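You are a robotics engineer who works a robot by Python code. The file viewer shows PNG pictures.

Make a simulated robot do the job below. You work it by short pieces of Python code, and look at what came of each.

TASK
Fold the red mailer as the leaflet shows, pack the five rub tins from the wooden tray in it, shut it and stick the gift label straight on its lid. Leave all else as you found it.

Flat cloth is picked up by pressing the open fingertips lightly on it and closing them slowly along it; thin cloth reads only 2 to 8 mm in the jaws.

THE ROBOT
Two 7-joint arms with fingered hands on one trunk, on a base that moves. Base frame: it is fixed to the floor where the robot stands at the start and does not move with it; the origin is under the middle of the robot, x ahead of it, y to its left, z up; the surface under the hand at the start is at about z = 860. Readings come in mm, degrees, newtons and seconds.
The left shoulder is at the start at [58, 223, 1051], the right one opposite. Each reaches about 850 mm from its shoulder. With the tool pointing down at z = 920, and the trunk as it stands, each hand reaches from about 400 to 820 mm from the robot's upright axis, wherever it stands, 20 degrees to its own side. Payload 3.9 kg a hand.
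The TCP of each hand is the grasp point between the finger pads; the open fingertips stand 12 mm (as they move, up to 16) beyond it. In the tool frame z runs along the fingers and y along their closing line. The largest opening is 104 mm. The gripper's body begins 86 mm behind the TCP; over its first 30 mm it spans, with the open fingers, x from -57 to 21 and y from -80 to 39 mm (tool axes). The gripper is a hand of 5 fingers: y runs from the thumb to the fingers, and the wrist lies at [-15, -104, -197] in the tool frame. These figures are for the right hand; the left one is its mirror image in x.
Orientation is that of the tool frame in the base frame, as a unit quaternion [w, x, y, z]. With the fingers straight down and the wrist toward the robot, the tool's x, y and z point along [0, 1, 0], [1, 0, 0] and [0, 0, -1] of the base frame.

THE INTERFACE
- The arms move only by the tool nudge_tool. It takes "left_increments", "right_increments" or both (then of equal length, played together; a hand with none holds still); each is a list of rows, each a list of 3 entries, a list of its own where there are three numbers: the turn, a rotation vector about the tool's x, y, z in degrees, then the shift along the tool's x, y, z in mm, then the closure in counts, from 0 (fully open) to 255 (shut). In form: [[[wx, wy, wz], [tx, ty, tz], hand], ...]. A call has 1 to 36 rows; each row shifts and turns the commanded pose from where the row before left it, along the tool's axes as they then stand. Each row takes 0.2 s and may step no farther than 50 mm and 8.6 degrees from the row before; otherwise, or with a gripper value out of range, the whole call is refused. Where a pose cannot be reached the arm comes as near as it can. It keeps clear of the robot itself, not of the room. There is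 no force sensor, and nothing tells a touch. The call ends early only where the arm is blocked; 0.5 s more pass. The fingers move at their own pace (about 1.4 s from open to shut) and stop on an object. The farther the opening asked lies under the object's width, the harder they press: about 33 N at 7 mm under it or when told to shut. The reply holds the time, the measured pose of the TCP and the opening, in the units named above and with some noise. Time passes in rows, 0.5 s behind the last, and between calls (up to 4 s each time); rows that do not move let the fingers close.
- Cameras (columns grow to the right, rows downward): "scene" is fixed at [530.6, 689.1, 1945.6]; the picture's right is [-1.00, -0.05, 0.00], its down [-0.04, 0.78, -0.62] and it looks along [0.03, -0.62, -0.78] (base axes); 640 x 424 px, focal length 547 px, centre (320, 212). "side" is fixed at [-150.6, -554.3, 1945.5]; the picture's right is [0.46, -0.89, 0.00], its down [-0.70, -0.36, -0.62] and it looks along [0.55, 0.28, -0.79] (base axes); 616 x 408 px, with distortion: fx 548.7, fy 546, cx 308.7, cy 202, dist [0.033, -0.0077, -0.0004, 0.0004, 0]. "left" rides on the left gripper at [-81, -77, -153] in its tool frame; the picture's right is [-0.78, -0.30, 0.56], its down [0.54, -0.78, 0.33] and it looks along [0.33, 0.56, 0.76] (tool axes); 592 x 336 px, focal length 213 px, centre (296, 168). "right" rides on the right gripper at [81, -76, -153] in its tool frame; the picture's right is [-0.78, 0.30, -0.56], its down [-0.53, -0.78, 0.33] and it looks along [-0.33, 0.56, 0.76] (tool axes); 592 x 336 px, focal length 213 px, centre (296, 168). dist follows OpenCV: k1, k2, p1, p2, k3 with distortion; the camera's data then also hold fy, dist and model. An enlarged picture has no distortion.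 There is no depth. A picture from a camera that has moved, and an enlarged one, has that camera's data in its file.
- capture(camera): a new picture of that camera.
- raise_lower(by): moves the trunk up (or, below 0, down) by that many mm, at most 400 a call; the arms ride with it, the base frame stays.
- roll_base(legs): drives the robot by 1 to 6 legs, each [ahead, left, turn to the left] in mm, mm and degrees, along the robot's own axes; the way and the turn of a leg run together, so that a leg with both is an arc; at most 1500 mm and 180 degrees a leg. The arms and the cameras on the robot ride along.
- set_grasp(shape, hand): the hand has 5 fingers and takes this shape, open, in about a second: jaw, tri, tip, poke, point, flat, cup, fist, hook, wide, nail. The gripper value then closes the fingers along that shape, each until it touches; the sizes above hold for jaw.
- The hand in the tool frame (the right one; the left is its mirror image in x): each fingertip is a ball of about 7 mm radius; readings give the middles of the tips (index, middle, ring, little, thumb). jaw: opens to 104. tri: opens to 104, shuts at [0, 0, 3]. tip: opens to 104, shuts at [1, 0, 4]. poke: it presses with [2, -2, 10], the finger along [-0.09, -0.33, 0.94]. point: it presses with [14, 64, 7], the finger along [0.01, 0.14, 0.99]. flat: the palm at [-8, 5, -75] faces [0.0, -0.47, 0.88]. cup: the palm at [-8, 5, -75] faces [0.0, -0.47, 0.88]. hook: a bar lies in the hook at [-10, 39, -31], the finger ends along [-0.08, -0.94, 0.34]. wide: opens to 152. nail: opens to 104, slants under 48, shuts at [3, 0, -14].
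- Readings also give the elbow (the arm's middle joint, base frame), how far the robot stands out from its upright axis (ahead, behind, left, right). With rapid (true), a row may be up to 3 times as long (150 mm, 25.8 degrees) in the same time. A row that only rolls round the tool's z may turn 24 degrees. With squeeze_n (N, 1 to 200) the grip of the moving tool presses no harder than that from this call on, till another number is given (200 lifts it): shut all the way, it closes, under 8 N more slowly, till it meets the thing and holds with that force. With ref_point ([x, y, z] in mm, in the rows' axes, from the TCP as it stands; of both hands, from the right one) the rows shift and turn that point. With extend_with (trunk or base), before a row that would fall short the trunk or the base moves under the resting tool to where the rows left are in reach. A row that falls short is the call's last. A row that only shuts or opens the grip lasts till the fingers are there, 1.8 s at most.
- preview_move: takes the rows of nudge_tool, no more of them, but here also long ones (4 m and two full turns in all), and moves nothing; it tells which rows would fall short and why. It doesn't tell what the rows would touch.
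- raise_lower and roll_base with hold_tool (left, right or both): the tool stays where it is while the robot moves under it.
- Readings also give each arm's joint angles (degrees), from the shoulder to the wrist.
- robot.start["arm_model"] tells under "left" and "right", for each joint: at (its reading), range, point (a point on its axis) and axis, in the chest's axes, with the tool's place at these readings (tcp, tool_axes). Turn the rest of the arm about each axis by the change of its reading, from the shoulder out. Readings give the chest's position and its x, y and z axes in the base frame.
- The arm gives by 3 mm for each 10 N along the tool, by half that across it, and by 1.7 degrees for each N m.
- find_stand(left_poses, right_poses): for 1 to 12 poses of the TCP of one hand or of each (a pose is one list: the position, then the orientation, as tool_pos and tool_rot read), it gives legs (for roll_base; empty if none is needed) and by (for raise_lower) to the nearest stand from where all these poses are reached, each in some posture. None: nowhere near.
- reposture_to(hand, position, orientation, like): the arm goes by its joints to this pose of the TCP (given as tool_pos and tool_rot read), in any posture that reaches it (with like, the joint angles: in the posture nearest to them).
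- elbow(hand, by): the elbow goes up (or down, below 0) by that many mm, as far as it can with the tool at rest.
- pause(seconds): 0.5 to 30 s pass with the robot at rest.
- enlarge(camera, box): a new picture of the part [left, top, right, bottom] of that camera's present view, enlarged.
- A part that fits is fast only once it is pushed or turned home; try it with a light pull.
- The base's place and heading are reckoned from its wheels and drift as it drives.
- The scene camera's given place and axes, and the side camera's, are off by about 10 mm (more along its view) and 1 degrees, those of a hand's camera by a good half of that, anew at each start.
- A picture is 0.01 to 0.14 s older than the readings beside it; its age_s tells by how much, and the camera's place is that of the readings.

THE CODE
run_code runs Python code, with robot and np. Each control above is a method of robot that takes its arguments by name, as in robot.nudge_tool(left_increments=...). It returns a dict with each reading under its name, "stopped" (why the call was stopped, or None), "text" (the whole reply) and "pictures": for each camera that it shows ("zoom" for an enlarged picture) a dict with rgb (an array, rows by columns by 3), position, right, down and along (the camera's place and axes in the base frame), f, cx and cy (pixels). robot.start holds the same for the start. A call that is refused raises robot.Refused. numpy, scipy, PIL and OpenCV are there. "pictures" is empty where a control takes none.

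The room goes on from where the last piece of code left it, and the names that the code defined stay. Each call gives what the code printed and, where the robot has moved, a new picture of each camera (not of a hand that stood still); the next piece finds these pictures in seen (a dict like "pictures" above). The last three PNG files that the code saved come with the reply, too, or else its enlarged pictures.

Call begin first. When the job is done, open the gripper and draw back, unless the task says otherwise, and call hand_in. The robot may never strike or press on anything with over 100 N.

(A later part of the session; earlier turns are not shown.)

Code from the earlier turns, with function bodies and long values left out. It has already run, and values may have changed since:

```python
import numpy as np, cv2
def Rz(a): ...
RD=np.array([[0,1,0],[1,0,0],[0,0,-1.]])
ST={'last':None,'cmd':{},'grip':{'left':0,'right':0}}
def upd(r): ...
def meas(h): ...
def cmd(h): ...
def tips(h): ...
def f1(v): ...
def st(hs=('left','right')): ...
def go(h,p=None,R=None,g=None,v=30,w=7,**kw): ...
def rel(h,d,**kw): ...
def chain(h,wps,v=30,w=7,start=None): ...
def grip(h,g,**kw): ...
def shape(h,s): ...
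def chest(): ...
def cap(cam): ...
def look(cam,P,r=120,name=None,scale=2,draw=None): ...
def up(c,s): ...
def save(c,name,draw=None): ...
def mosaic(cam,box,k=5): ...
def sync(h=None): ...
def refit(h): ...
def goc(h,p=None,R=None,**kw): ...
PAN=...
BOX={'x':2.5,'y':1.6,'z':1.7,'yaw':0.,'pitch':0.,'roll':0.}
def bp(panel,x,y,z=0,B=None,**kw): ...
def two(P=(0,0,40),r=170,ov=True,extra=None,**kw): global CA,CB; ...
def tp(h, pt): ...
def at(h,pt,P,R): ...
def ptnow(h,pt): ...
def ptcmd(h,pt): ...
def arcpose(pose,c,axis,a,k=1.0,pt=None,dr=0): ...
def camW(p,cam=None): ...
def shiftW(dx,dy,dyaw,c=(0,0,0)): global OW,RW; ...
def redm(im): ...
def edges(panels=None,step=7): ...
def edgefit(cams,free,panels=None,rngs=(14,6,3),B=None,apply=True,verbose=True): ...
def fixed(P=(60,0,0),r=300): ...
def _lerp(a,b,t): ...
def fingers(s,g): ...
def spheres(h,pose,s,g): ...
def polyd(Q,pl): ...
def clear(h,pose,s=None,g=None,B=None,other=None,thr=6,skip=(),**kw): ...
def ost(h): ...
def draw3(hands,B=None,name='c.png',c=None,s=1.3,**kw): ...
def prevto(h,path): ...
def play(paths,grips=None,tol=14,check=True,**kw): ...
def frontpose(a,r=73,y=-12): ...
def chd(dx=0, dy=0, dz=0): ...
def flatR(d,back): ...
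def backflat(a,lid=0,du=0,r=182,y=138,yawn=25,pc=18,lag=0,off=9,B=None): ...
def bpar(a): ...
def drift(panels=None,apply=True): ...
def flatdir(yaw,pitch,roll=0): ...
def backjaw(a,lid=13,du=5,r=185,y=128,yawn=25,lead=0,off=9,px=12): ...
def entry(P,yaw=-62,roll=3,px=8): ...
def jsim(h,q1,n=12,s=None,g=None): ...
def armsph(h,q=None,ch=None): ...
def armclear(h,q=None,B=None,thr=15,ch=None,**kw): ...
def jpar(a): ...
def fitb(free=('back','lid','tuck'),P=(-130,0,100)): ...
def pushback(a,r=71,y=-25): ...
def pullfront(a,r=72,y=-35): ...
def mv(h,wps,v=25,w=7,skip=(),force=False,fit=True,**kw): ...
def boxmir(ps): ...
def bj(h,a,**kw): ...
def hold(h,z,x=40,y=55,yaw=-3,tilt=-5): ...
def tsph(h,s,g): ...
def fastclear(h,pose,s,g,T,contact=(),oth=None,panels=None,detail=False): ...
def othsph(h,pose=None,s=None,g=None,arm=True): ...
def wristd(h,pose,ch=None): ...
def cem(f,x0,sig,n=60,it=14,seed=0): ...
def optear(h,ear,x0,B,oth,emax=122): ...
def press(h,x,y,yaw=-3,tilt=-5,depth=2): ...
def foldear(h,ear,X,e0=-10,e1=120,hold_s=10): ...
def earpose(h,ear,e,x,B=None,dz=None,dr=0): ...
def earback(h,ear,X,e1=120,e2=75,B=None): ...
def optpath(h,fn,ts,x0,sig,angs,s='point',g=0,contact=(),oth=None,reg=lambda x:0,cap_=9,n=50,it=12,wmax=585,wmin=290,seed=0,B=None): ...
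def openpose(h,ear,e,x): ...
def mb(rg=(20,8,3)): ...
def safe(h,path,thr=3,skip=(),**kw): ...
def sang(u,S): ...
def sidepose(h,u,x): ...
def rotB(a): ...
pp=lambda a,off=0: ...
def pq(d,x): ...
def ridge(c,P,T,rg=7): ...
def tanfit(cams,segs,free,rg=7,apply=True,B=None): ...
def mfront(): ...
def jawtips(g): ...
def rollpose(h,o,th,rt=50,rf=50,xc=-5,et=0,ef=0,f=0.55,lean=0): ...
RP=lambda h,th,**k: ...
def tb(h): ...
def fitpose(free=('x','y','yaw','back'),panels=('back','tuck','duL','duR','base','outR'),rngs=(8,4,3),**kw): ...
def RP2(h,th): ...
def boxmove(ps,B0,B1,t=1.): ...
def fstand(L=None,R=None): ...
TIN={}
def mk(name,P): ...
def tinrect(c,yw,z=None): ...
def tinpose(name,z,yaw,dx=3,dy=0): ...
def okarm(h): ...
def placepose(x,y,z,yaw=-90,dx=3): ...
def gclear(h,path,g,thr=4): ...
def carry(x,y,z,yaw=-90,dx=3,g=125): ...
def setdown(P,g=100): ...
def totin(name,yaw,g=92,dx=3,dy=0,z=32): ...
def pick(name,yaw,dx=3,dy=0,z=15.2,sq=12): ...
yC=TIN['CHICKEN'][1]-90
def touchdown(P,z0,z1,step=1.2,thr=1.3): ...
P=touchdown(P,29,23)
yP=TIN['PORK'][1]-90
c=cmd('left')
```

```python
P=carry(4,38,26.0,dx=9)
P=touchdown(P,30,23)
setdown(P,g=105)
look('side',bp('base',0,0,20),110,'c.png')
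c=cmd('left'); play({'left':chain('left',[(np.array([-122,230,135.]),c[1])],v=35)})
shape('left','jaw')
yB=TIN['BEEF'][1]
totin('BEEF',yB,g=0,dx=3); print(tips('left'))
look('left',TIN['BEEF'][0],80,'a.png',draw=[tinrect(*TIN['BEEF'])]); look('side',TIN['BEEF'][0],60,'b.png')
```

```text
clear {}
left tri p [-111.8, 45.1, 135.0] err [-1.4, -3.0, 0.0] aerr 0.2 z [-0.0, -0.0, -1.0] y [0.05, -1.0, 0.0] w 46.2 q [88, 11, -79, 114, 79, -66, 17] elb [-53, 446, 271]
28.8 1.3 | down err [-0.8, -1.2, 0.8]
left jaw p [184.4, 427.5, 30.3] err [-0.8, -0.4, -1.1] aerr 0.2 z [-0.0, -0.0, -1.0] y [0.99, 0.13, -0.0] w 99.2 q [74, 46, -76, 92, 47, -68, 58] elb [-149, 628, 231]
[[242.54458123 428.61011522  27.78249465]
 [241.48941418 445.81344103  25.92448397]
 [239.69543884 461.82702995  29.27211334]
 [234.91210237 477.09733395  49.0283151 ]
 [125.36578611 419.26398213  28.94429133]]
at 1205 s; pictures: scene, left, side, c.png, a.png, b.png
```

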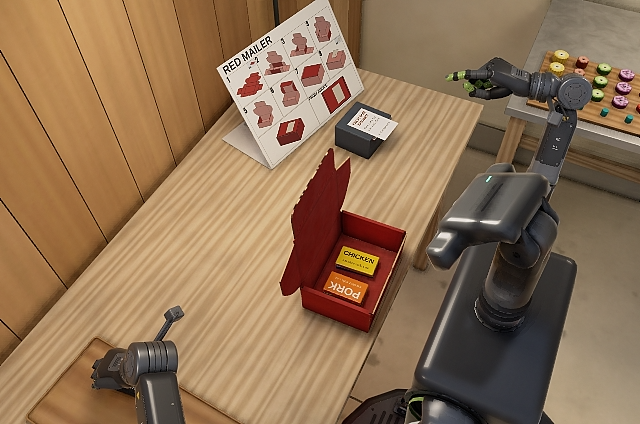

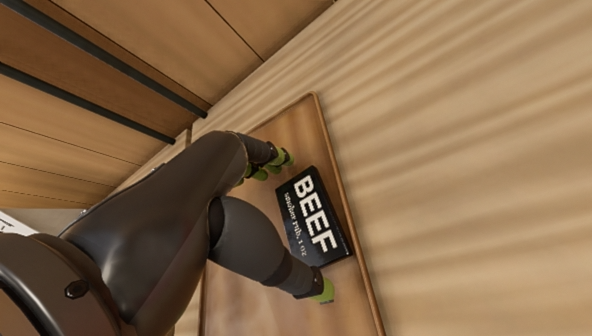

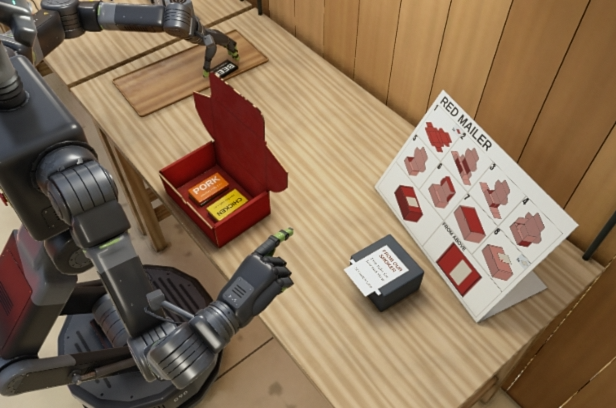

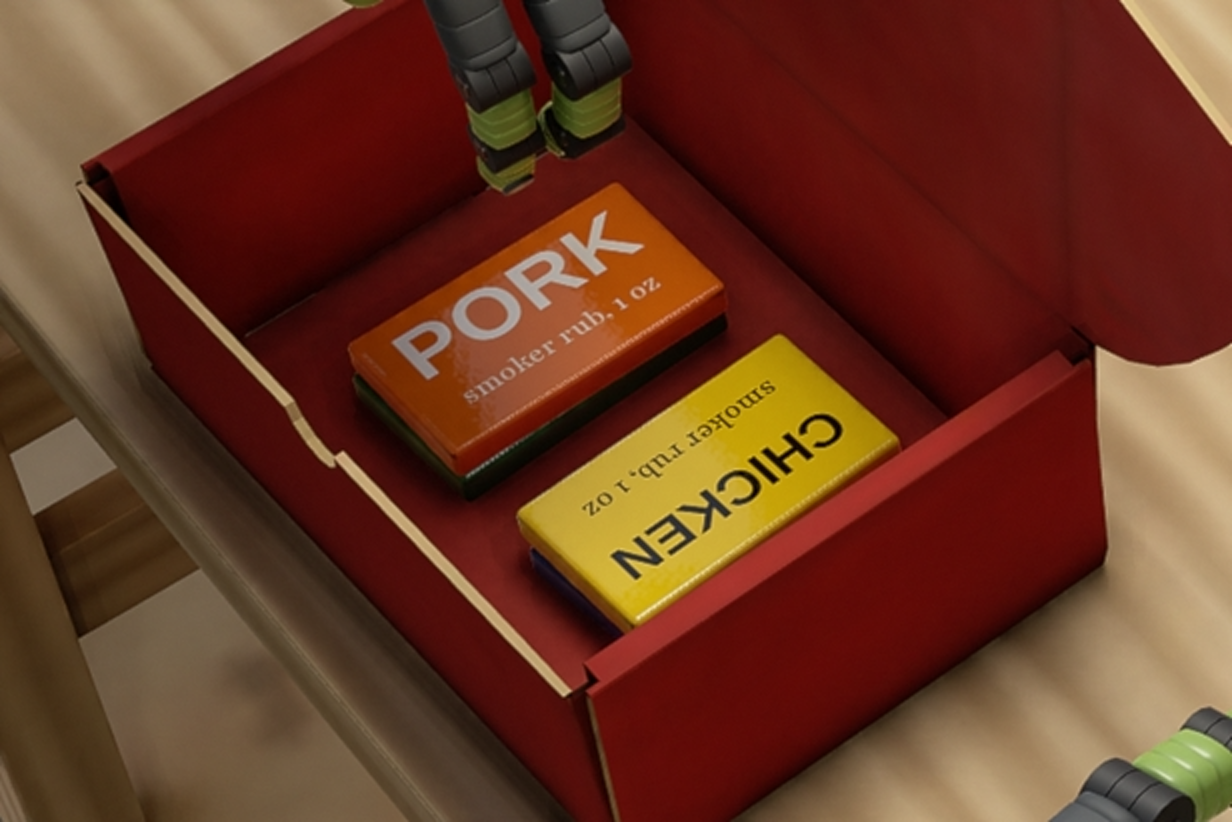

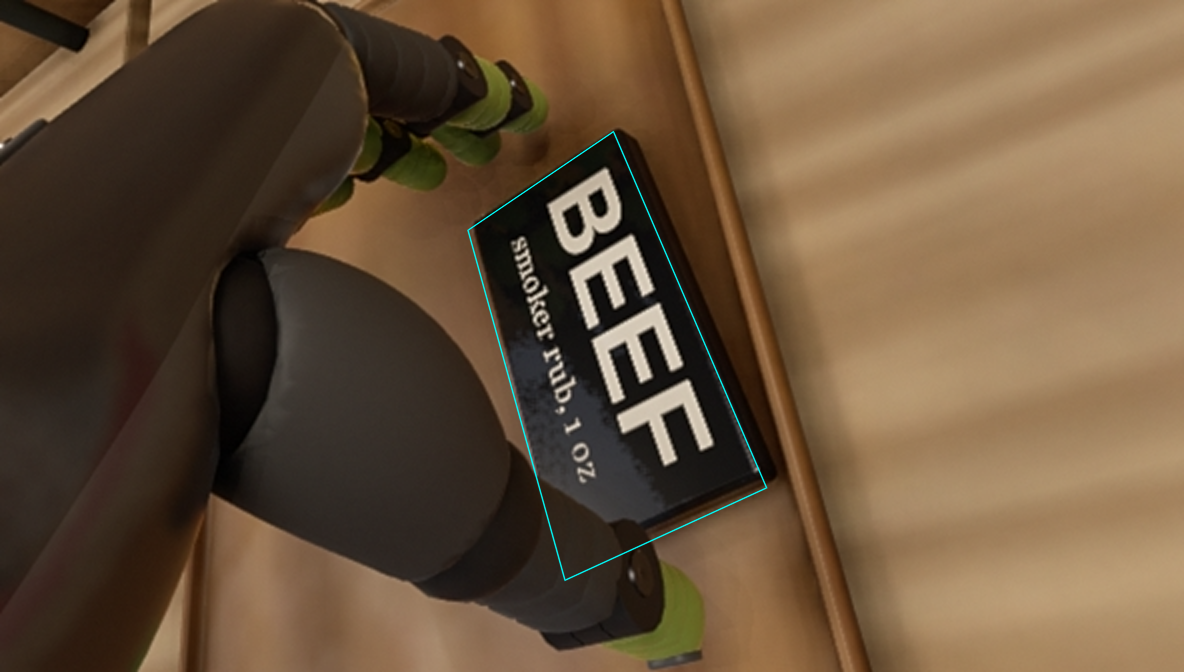

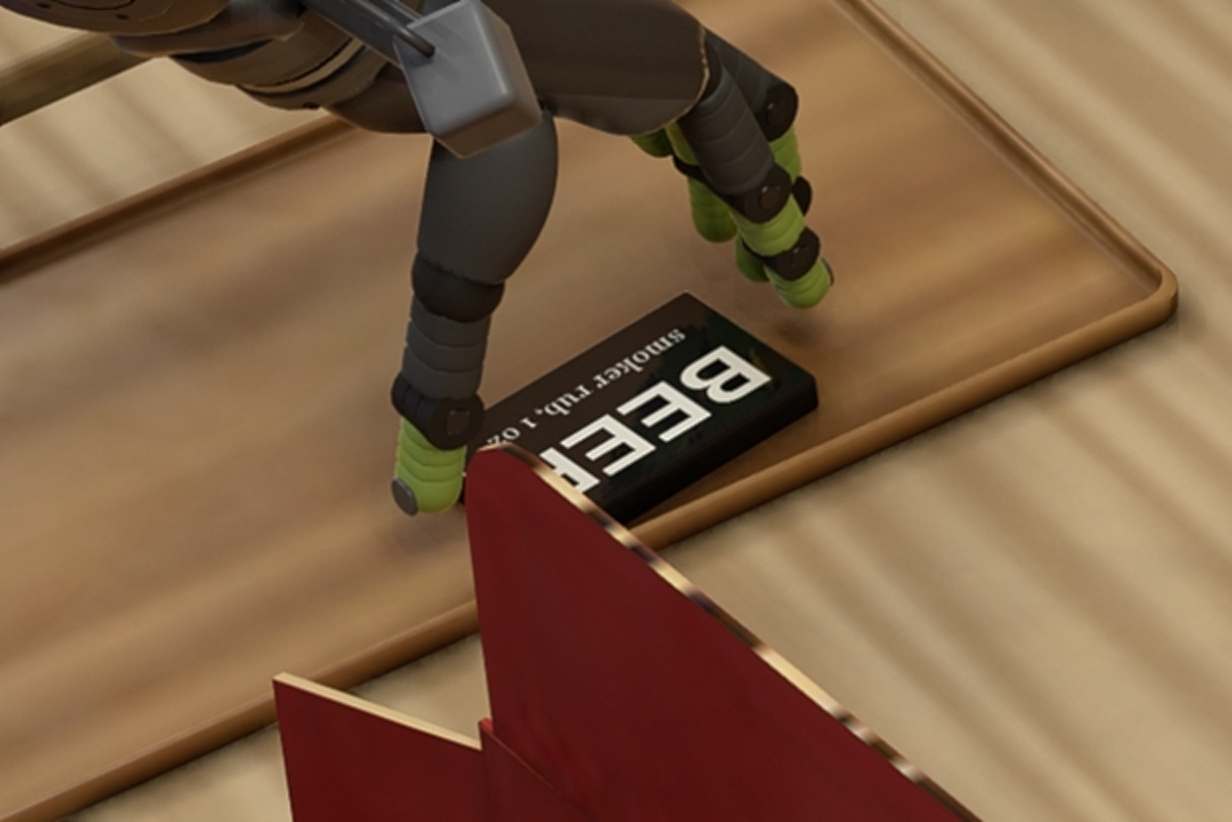

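```python
go('left',*tinpose('BEEF',19,yB,3,1.5),v=5); go('left',*tinpose('BEEF',15.2,yB,3,1.5),v=2); print(f1(meas('left')[0]-cmd('left')[0]))
grip('left',255,squeeze_n=10); print(ST['last']['left_gripper_width'])
c=cmd('left'); go('left',c[0]+[0,0,2.5],v=2); go('left',c[0]+[-10,12,2.5],v=4); go('left',c[0]+[-90,55,2.5],v=10); print(ST['last']['left_gripper_width'])
go('left',c[0]+[-90,55,0.5],v=2); play({'left':[cmd('left')]*3},{'left':0}); rel('left',[0,0,60],v=15); refit('left')
TIN['BEEF']=(TIN['BEEF'][0]+[-88.5,55,0],TIN['BEEF'][1])
L=look('left',TIN['BEEF'][0],80,'a.png',draw=[tinrect(*TIN['BEEF'])]); S=look('side',TIN['BEEF'][0],60,'b.png',draw=[tinrect(*TIN['BEEF'])])
```

```text
[0.9, 0.3, -0.4]
85.0
85.4
at 1221 s; pictures: scene, left, side, a.png, b.png
```

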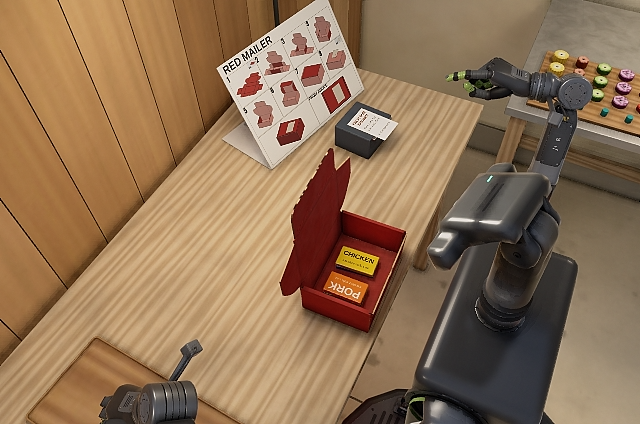

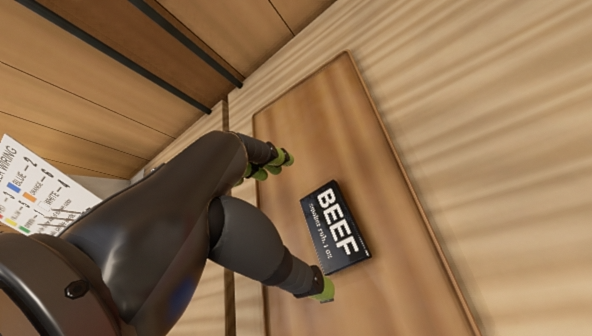

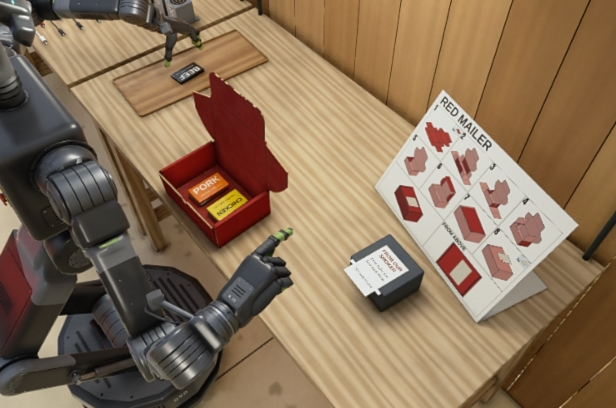

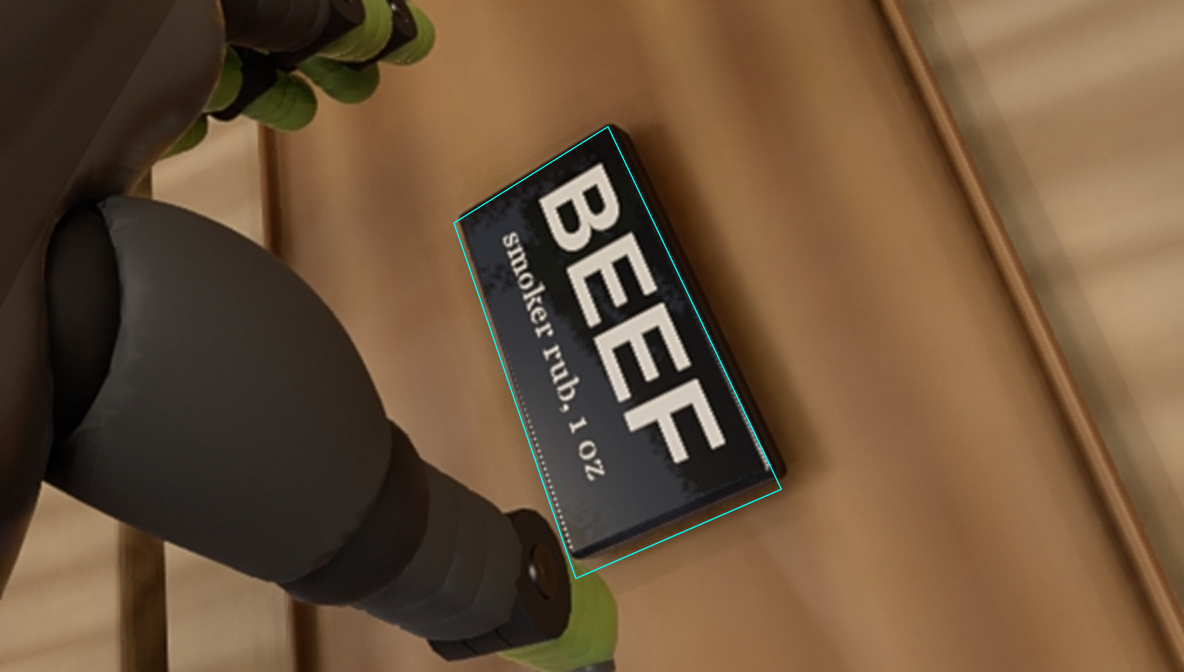

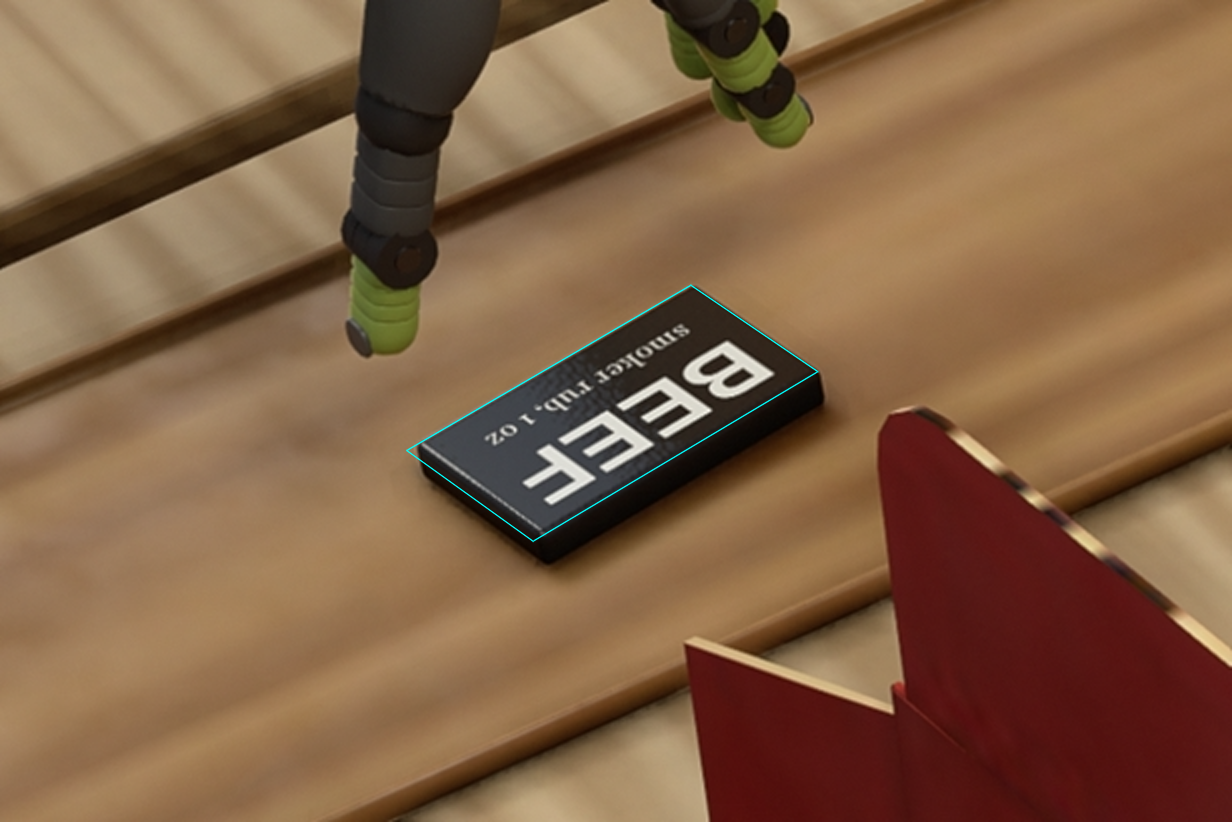

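```python
TIN['BEEF']=(TIN['BEEF'][0]+[2,0,0],TIN['BEEF'][1]); yB=TIN['BEEF'][1]-90
play({'left':chain('left',[tinpose('BEEF',80,yB)],w=8)},{'left':92}); refit('left'); goc('left',*tinpose('BEEF',32,yB),v=20); st('left')
pick('BEEF',yB)
assert 42<ST['last']['left_gripper_width']<53
P=carry(4,0,38.0)
P=touchdown(P,43,35)
setdown(P,g=105)
c=cmd('left'); play({'left':chain('left',[(np.array([-140,260,150.]),c[1])],v=35)})
look('side',bp('base',0,0,20),110,'a.png'); look('scene',bp('base',0,0,20),110,'b.png')
```

```text
left jaw p [94.9, 484.2, 31.1] err [-0.5, -1.1, -0.6] aerr 0.1 z [0.0, -0.0, -1.0] y [0.13, -0.99, 0.0] w 67.3 q [71, 57, -70, 78, 113, -74, -69] elb [-197, 667, 236]
down err [1.6, -0.3, 1.1]
46.8
44.9 [[-6.0, 29.0, 3.8], [11.4, 29.2, 3.6], [28.4, 28.6, 0.0], [42.9, 25.6, -11.5], [-1.2, -33.1, 3.6]]
clear {}
left jaw p [-103.7, 10.6, 135.8] err [-1.3, 0.1, 0.8] aerr 0.3 z [-0.0, -0.0, -1.0] y [0.05, -1.0, 0.0] w 44.7 q [88, 5, -80, 107, 79, -65, 16] elb [-50, 413, 277]
41.8 -0.4 | 40.6 -0.1 | 39.4 -0.8 | 38.2 -0.1 | 37.0 1.4 | down err [-2.3, -0.6, 0.9]
at 1251 s; pictures: scene, left, side, a.png, b.png
```

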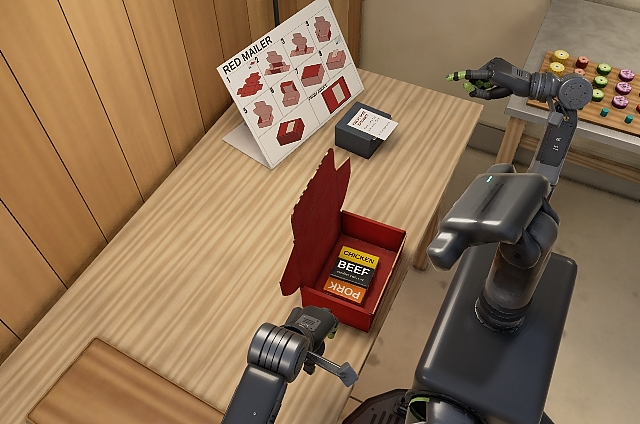

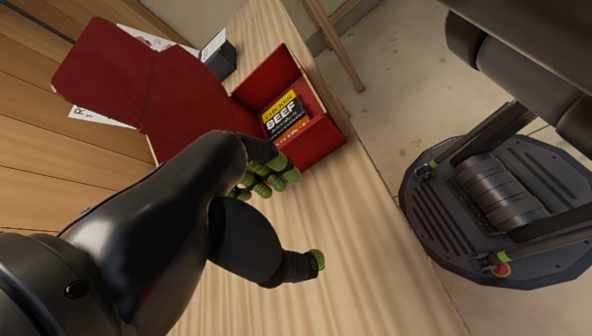

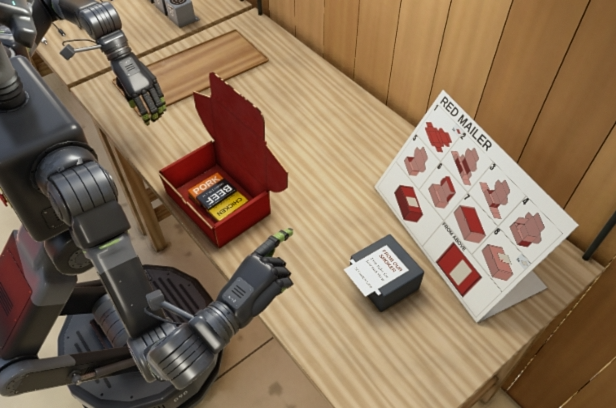

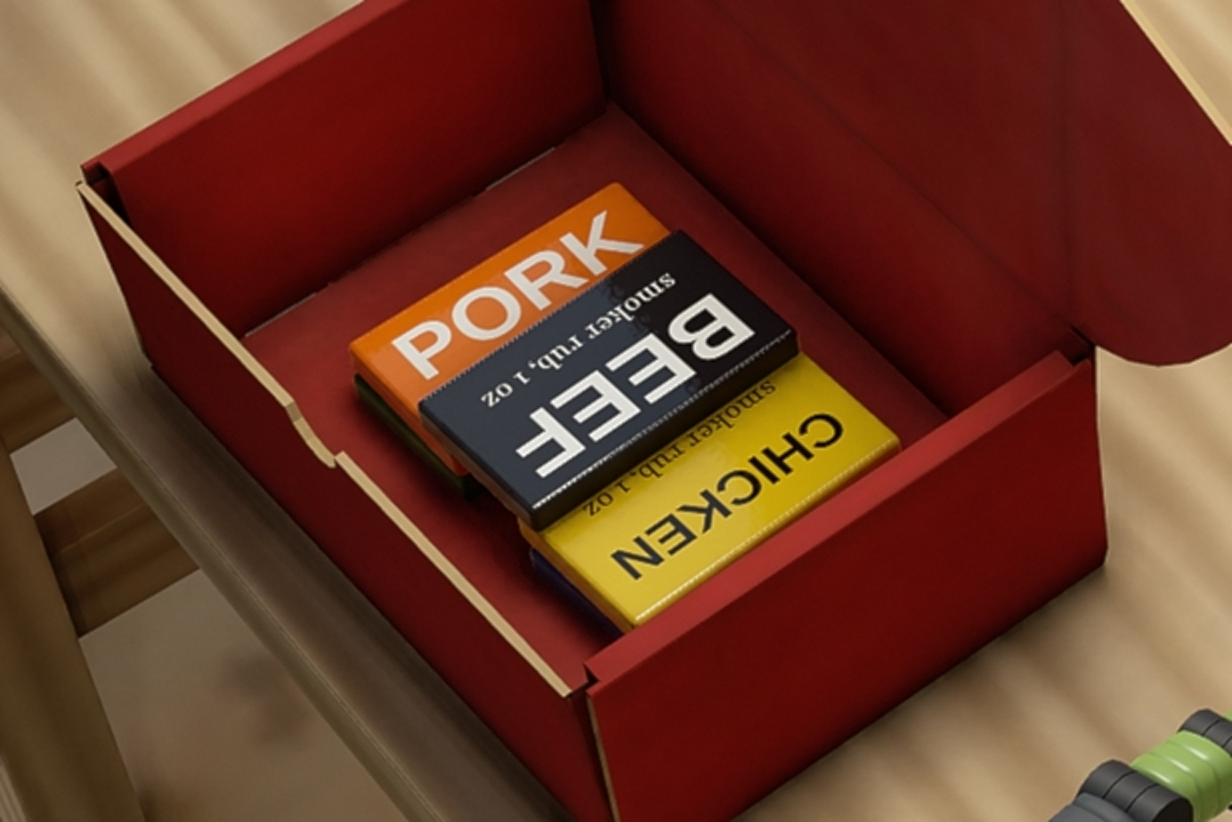

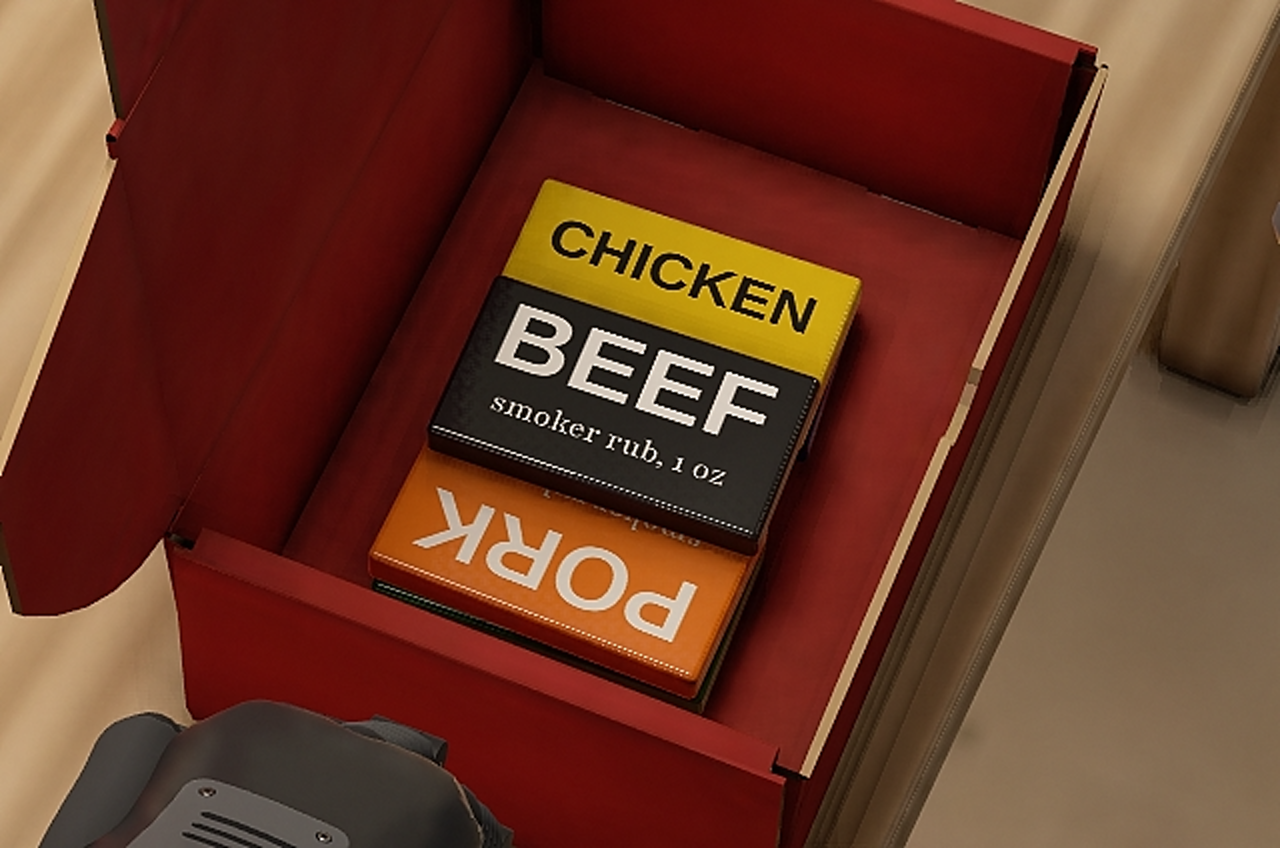

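```python
mv('left',[(np.array([-130,400,190.]),Rz(-70)@RD)],fit=False)
r=upd(robot.roll_base(legs=[[-155,0,0],[0,-175,0]])); sync(); print(r['stopped'],r['robot x, y, heading'],f1(chest()[0])); st()
fitpose(free=('x','y','yaw','back','lid'),panels=('back','tuck','duL','duR','base','outR','outL')); mfront()
for h in('left','right'): edgefit([up(cap(h),2)],['x','y','yaw'],apply=False,panels=['back','tuck','duL','duR','base','outR','outL'],rngs=(6,3))
look('scene',bp('back',160,103),40,'a.png'); look('side',bp('back',160,-103),40,'b.png')
```

```text
None [80.4, 214.8, -24.2] [-574.1, -4.0, 303.3]
left jaw p [-284.9, 216.5, 189.1] err [0.0, 0.0, 0.0] aerr 0.0 z [0.0, 0.0, -1.0] y [0.34, -0.94, -0.0] w 61.5 q [82, 86, -58, 138, 116, -69, -16] elb [-488, 544, 302]
right point p [-344.7, -564.4, 276.6] err [0.0, 0.0, 0.0] aerr 0.0 z [0.75, 0.13, -0.64] y [0.63, 0.11, 0.76] w 0.0 q [-5, 41, 94, 110, -78, 95, 151] elb [-563, -457, 72]
{'x': -102.4, 'y': 9.02, 'yaw': 2.81, 'back': 88.64, 'lid': -1.96} n [143, 144] med res 0.59 
{'front': 84.8} [47, 48] res 0.05
{'x': -104.98, 'y': 11.74, 'yaw': 3.09} n [123] med res 0.99 
{'x': -97.8, 'y': 10.48, 'yaw': -0.2} n [76] med res 0.77
at 1256 s; pictures: scene, right, left, side, a.png, b.png
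```

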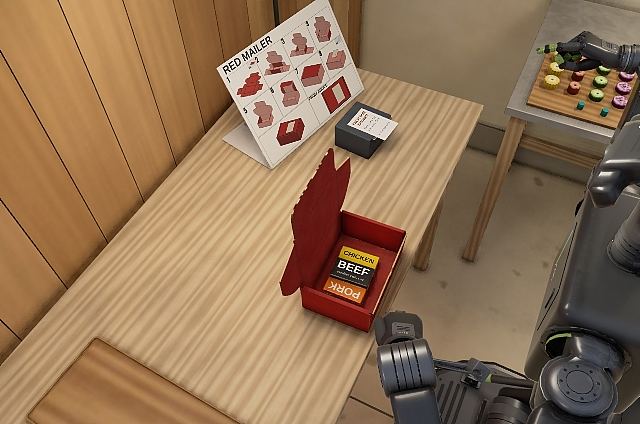

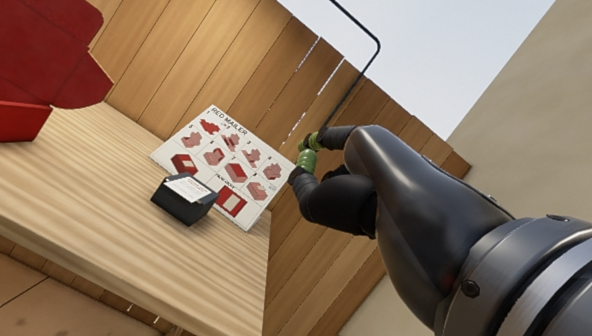

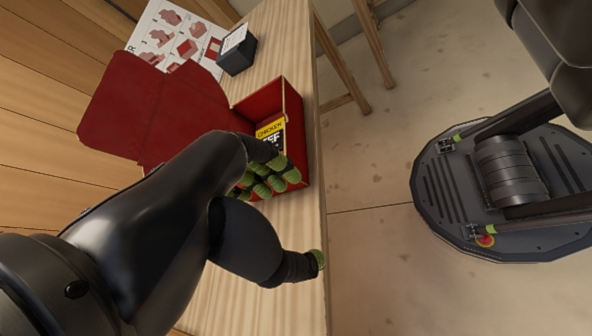

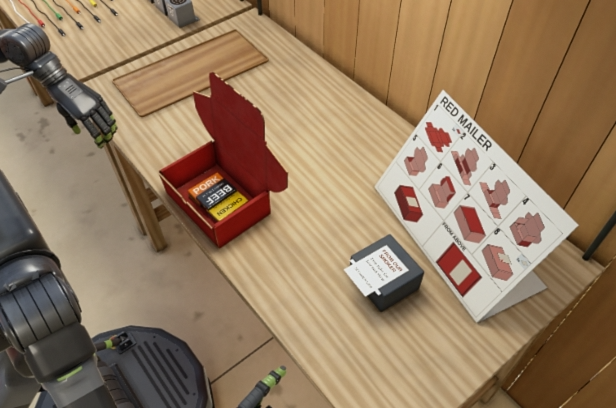

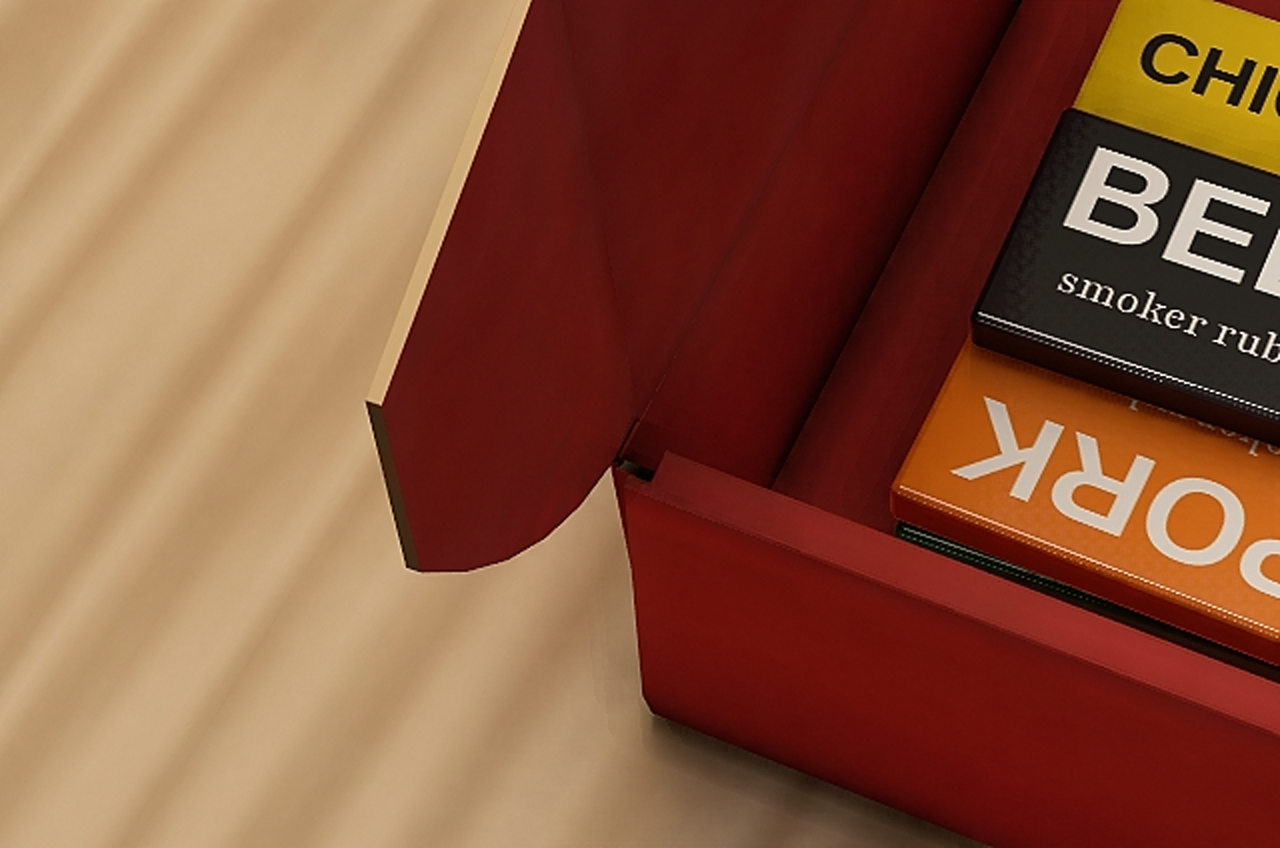

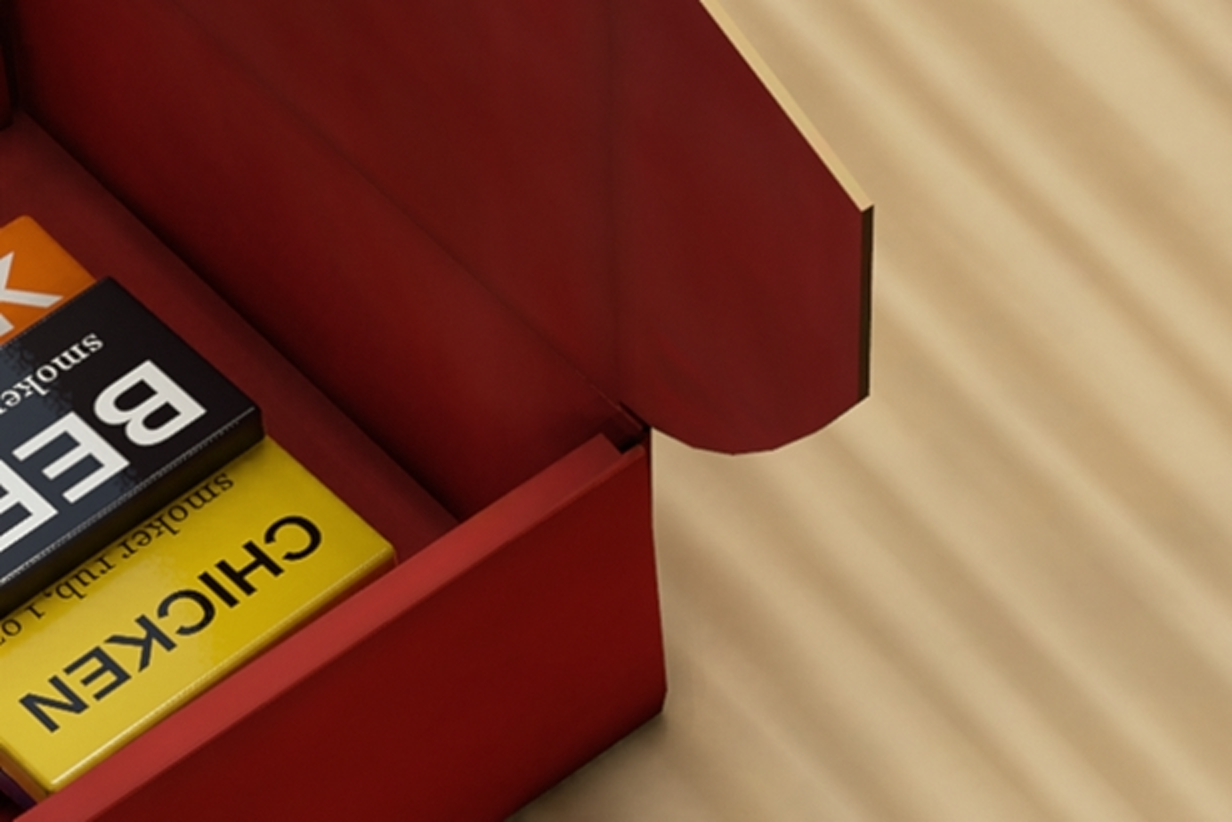

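```python
import inspect, os
print(BOX); print(PAN)
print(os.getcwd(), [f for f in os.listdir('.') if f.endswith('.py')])
st()
two(np.array([-60,10,120.]),260)
```

```text
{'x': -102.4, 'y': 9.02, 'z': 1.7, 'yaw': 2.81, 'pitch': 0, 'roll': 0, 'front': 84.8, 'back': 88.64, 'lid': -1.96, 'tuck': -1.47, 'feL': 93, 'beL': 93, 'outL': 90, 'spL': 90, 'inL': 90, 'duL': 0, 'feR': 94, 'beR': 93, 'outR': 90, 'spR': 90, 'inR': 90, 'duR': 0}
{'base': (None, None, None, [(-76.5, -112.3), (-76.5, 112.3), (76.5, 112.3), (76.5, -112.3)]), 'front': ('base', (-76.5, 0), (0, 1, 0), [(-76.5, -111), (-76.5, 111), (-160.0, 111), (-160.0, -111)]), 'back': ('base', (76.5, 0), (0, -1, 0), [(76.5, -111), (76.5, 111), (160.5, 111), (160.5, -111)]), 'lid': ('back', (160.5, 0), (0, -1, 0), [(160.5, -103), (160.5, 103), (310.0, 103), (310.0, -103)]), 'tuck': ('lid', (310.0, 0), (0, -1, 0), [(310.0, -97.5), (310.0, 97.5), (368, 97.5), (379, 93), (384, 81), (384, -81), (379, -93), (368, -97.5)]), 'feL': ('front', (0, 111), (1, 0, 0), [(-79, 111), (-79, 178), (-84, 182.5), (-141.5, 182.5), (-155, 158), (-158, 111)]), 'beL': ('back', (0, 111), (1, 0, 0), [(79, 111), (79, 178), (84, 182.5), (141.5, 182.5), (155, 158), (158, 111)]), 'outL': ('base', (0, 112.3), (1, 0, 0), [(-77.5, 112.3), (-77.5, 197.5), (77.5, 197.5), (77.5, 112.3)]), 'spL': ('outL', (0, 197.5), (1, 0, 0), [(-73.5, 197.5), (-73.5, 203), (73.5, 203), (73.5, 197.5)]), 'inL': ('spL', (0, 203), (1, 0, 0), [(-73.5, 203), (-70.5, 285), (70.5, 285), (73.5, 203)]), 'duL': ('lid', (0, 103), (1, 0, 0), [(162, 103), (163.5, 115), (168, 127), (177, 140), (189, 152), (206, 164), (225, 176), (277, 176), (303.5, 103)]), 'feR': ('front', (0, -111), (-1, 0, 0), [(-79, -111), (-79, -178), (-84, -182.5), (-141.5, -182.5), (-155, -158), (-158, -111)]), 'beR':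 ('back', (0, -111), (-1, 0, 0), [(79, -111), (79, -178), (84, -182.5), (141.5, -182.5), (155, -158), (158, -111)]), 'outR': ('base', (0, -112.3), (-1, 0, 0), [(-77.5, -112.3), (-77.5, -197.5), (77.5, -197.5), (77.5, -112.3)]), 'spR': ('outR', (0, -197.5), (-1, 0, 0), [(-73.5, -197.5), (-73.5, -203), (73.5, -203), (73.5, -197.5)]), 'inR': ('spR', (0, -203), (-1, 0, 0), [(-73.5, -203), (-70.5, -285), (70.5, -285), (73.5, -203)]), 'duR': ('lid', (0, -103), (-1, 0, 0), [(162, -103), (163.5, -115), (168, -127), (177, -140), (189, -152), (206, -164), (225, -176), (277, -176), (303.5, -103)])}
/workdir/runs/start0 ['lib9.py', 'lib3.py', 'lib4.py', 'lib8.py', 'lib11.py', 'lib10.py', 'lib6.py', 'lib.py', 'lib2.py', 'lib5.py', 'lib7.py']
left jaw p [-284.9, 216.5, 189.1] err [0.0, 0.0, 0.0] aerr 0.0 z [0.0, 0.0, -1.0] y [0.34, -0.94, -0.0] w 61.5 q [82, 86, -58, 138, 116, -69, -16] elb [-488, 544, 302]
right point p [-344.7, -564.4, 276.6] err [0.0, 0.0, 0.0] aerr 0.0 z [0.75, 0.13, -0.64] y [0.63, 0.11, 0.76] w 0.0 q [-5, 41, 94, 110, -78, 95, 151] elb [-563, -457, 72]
at 1256 s; pictures: a.png, b.png
```

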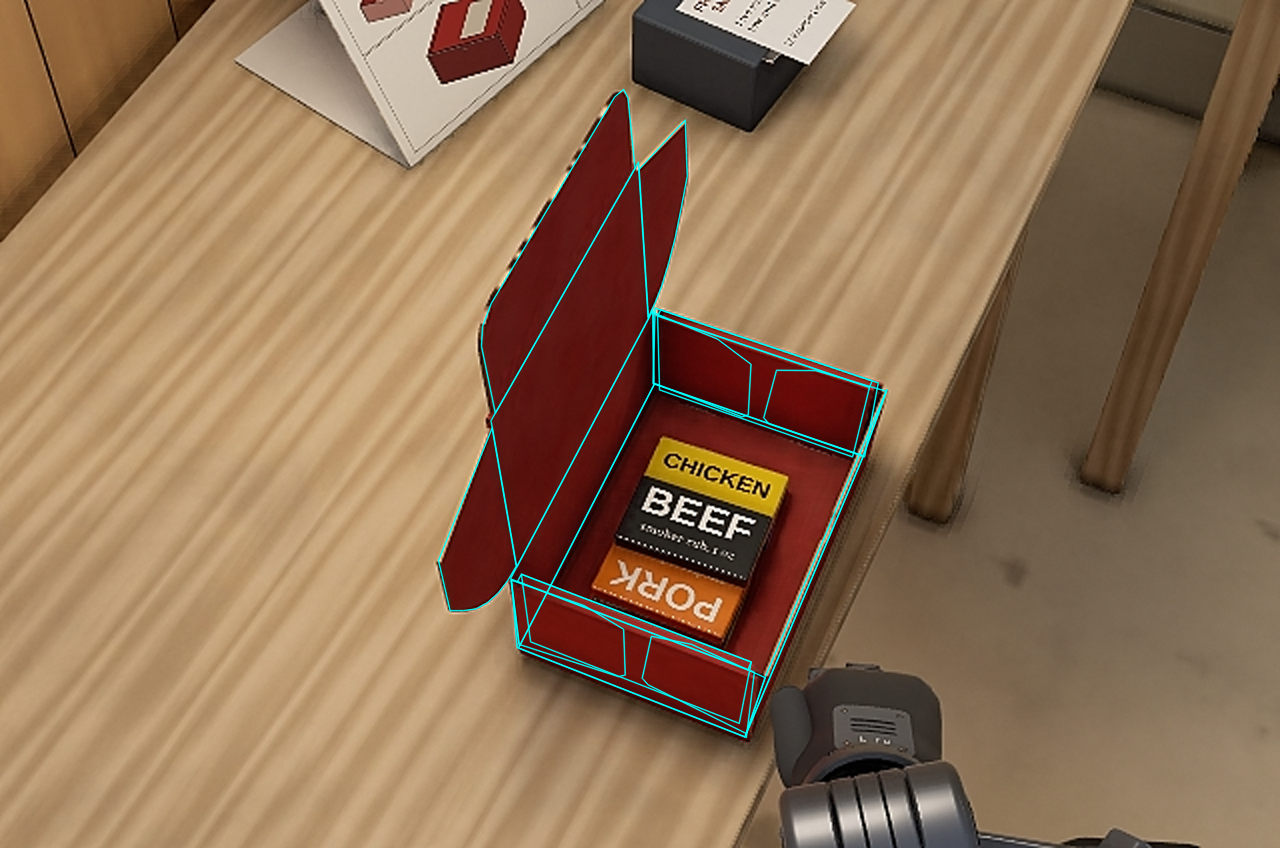

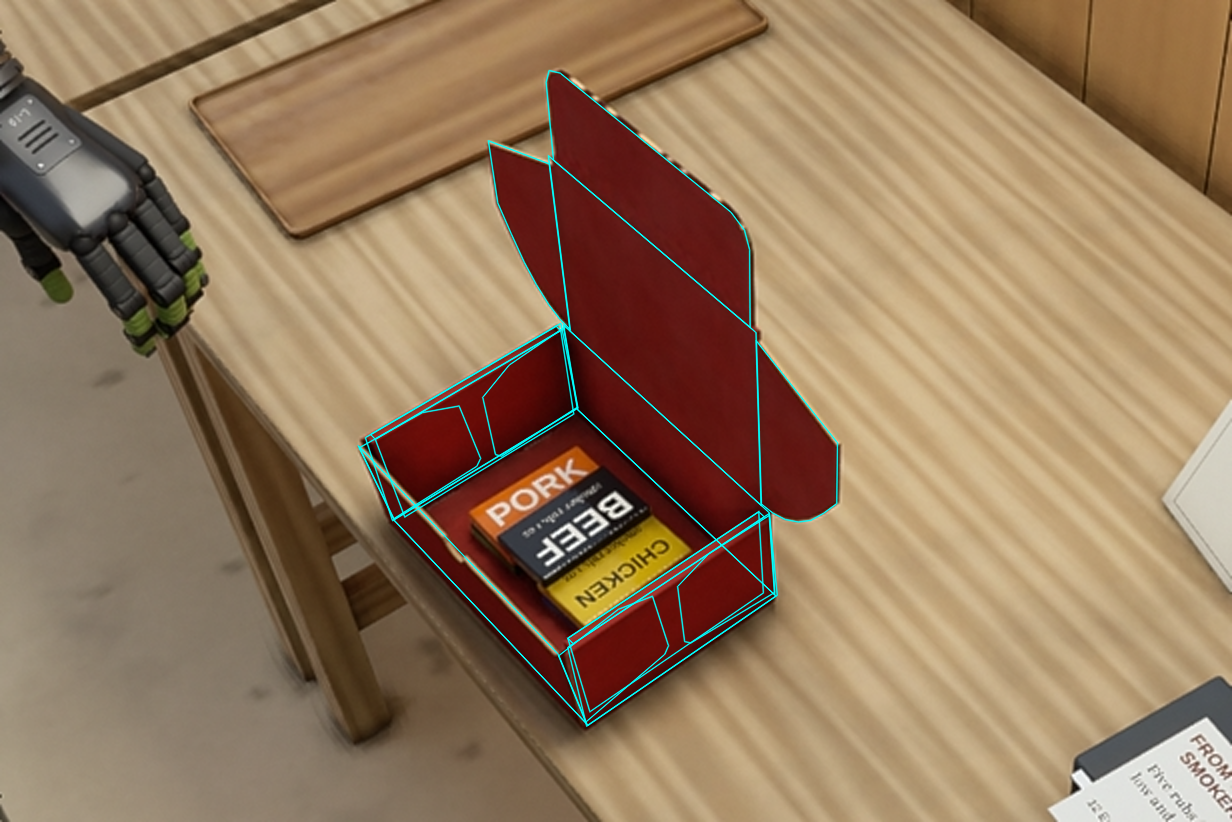

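```python
M=mosaic('side',[380,90,580,320],k=6); save(M,'c.png')
for cam in ['scene','side']:
    save(up(cap(cam),2),cam+'.png')
```

```text
at 1256 s; pictures: c.png, scene.png, side.png
```

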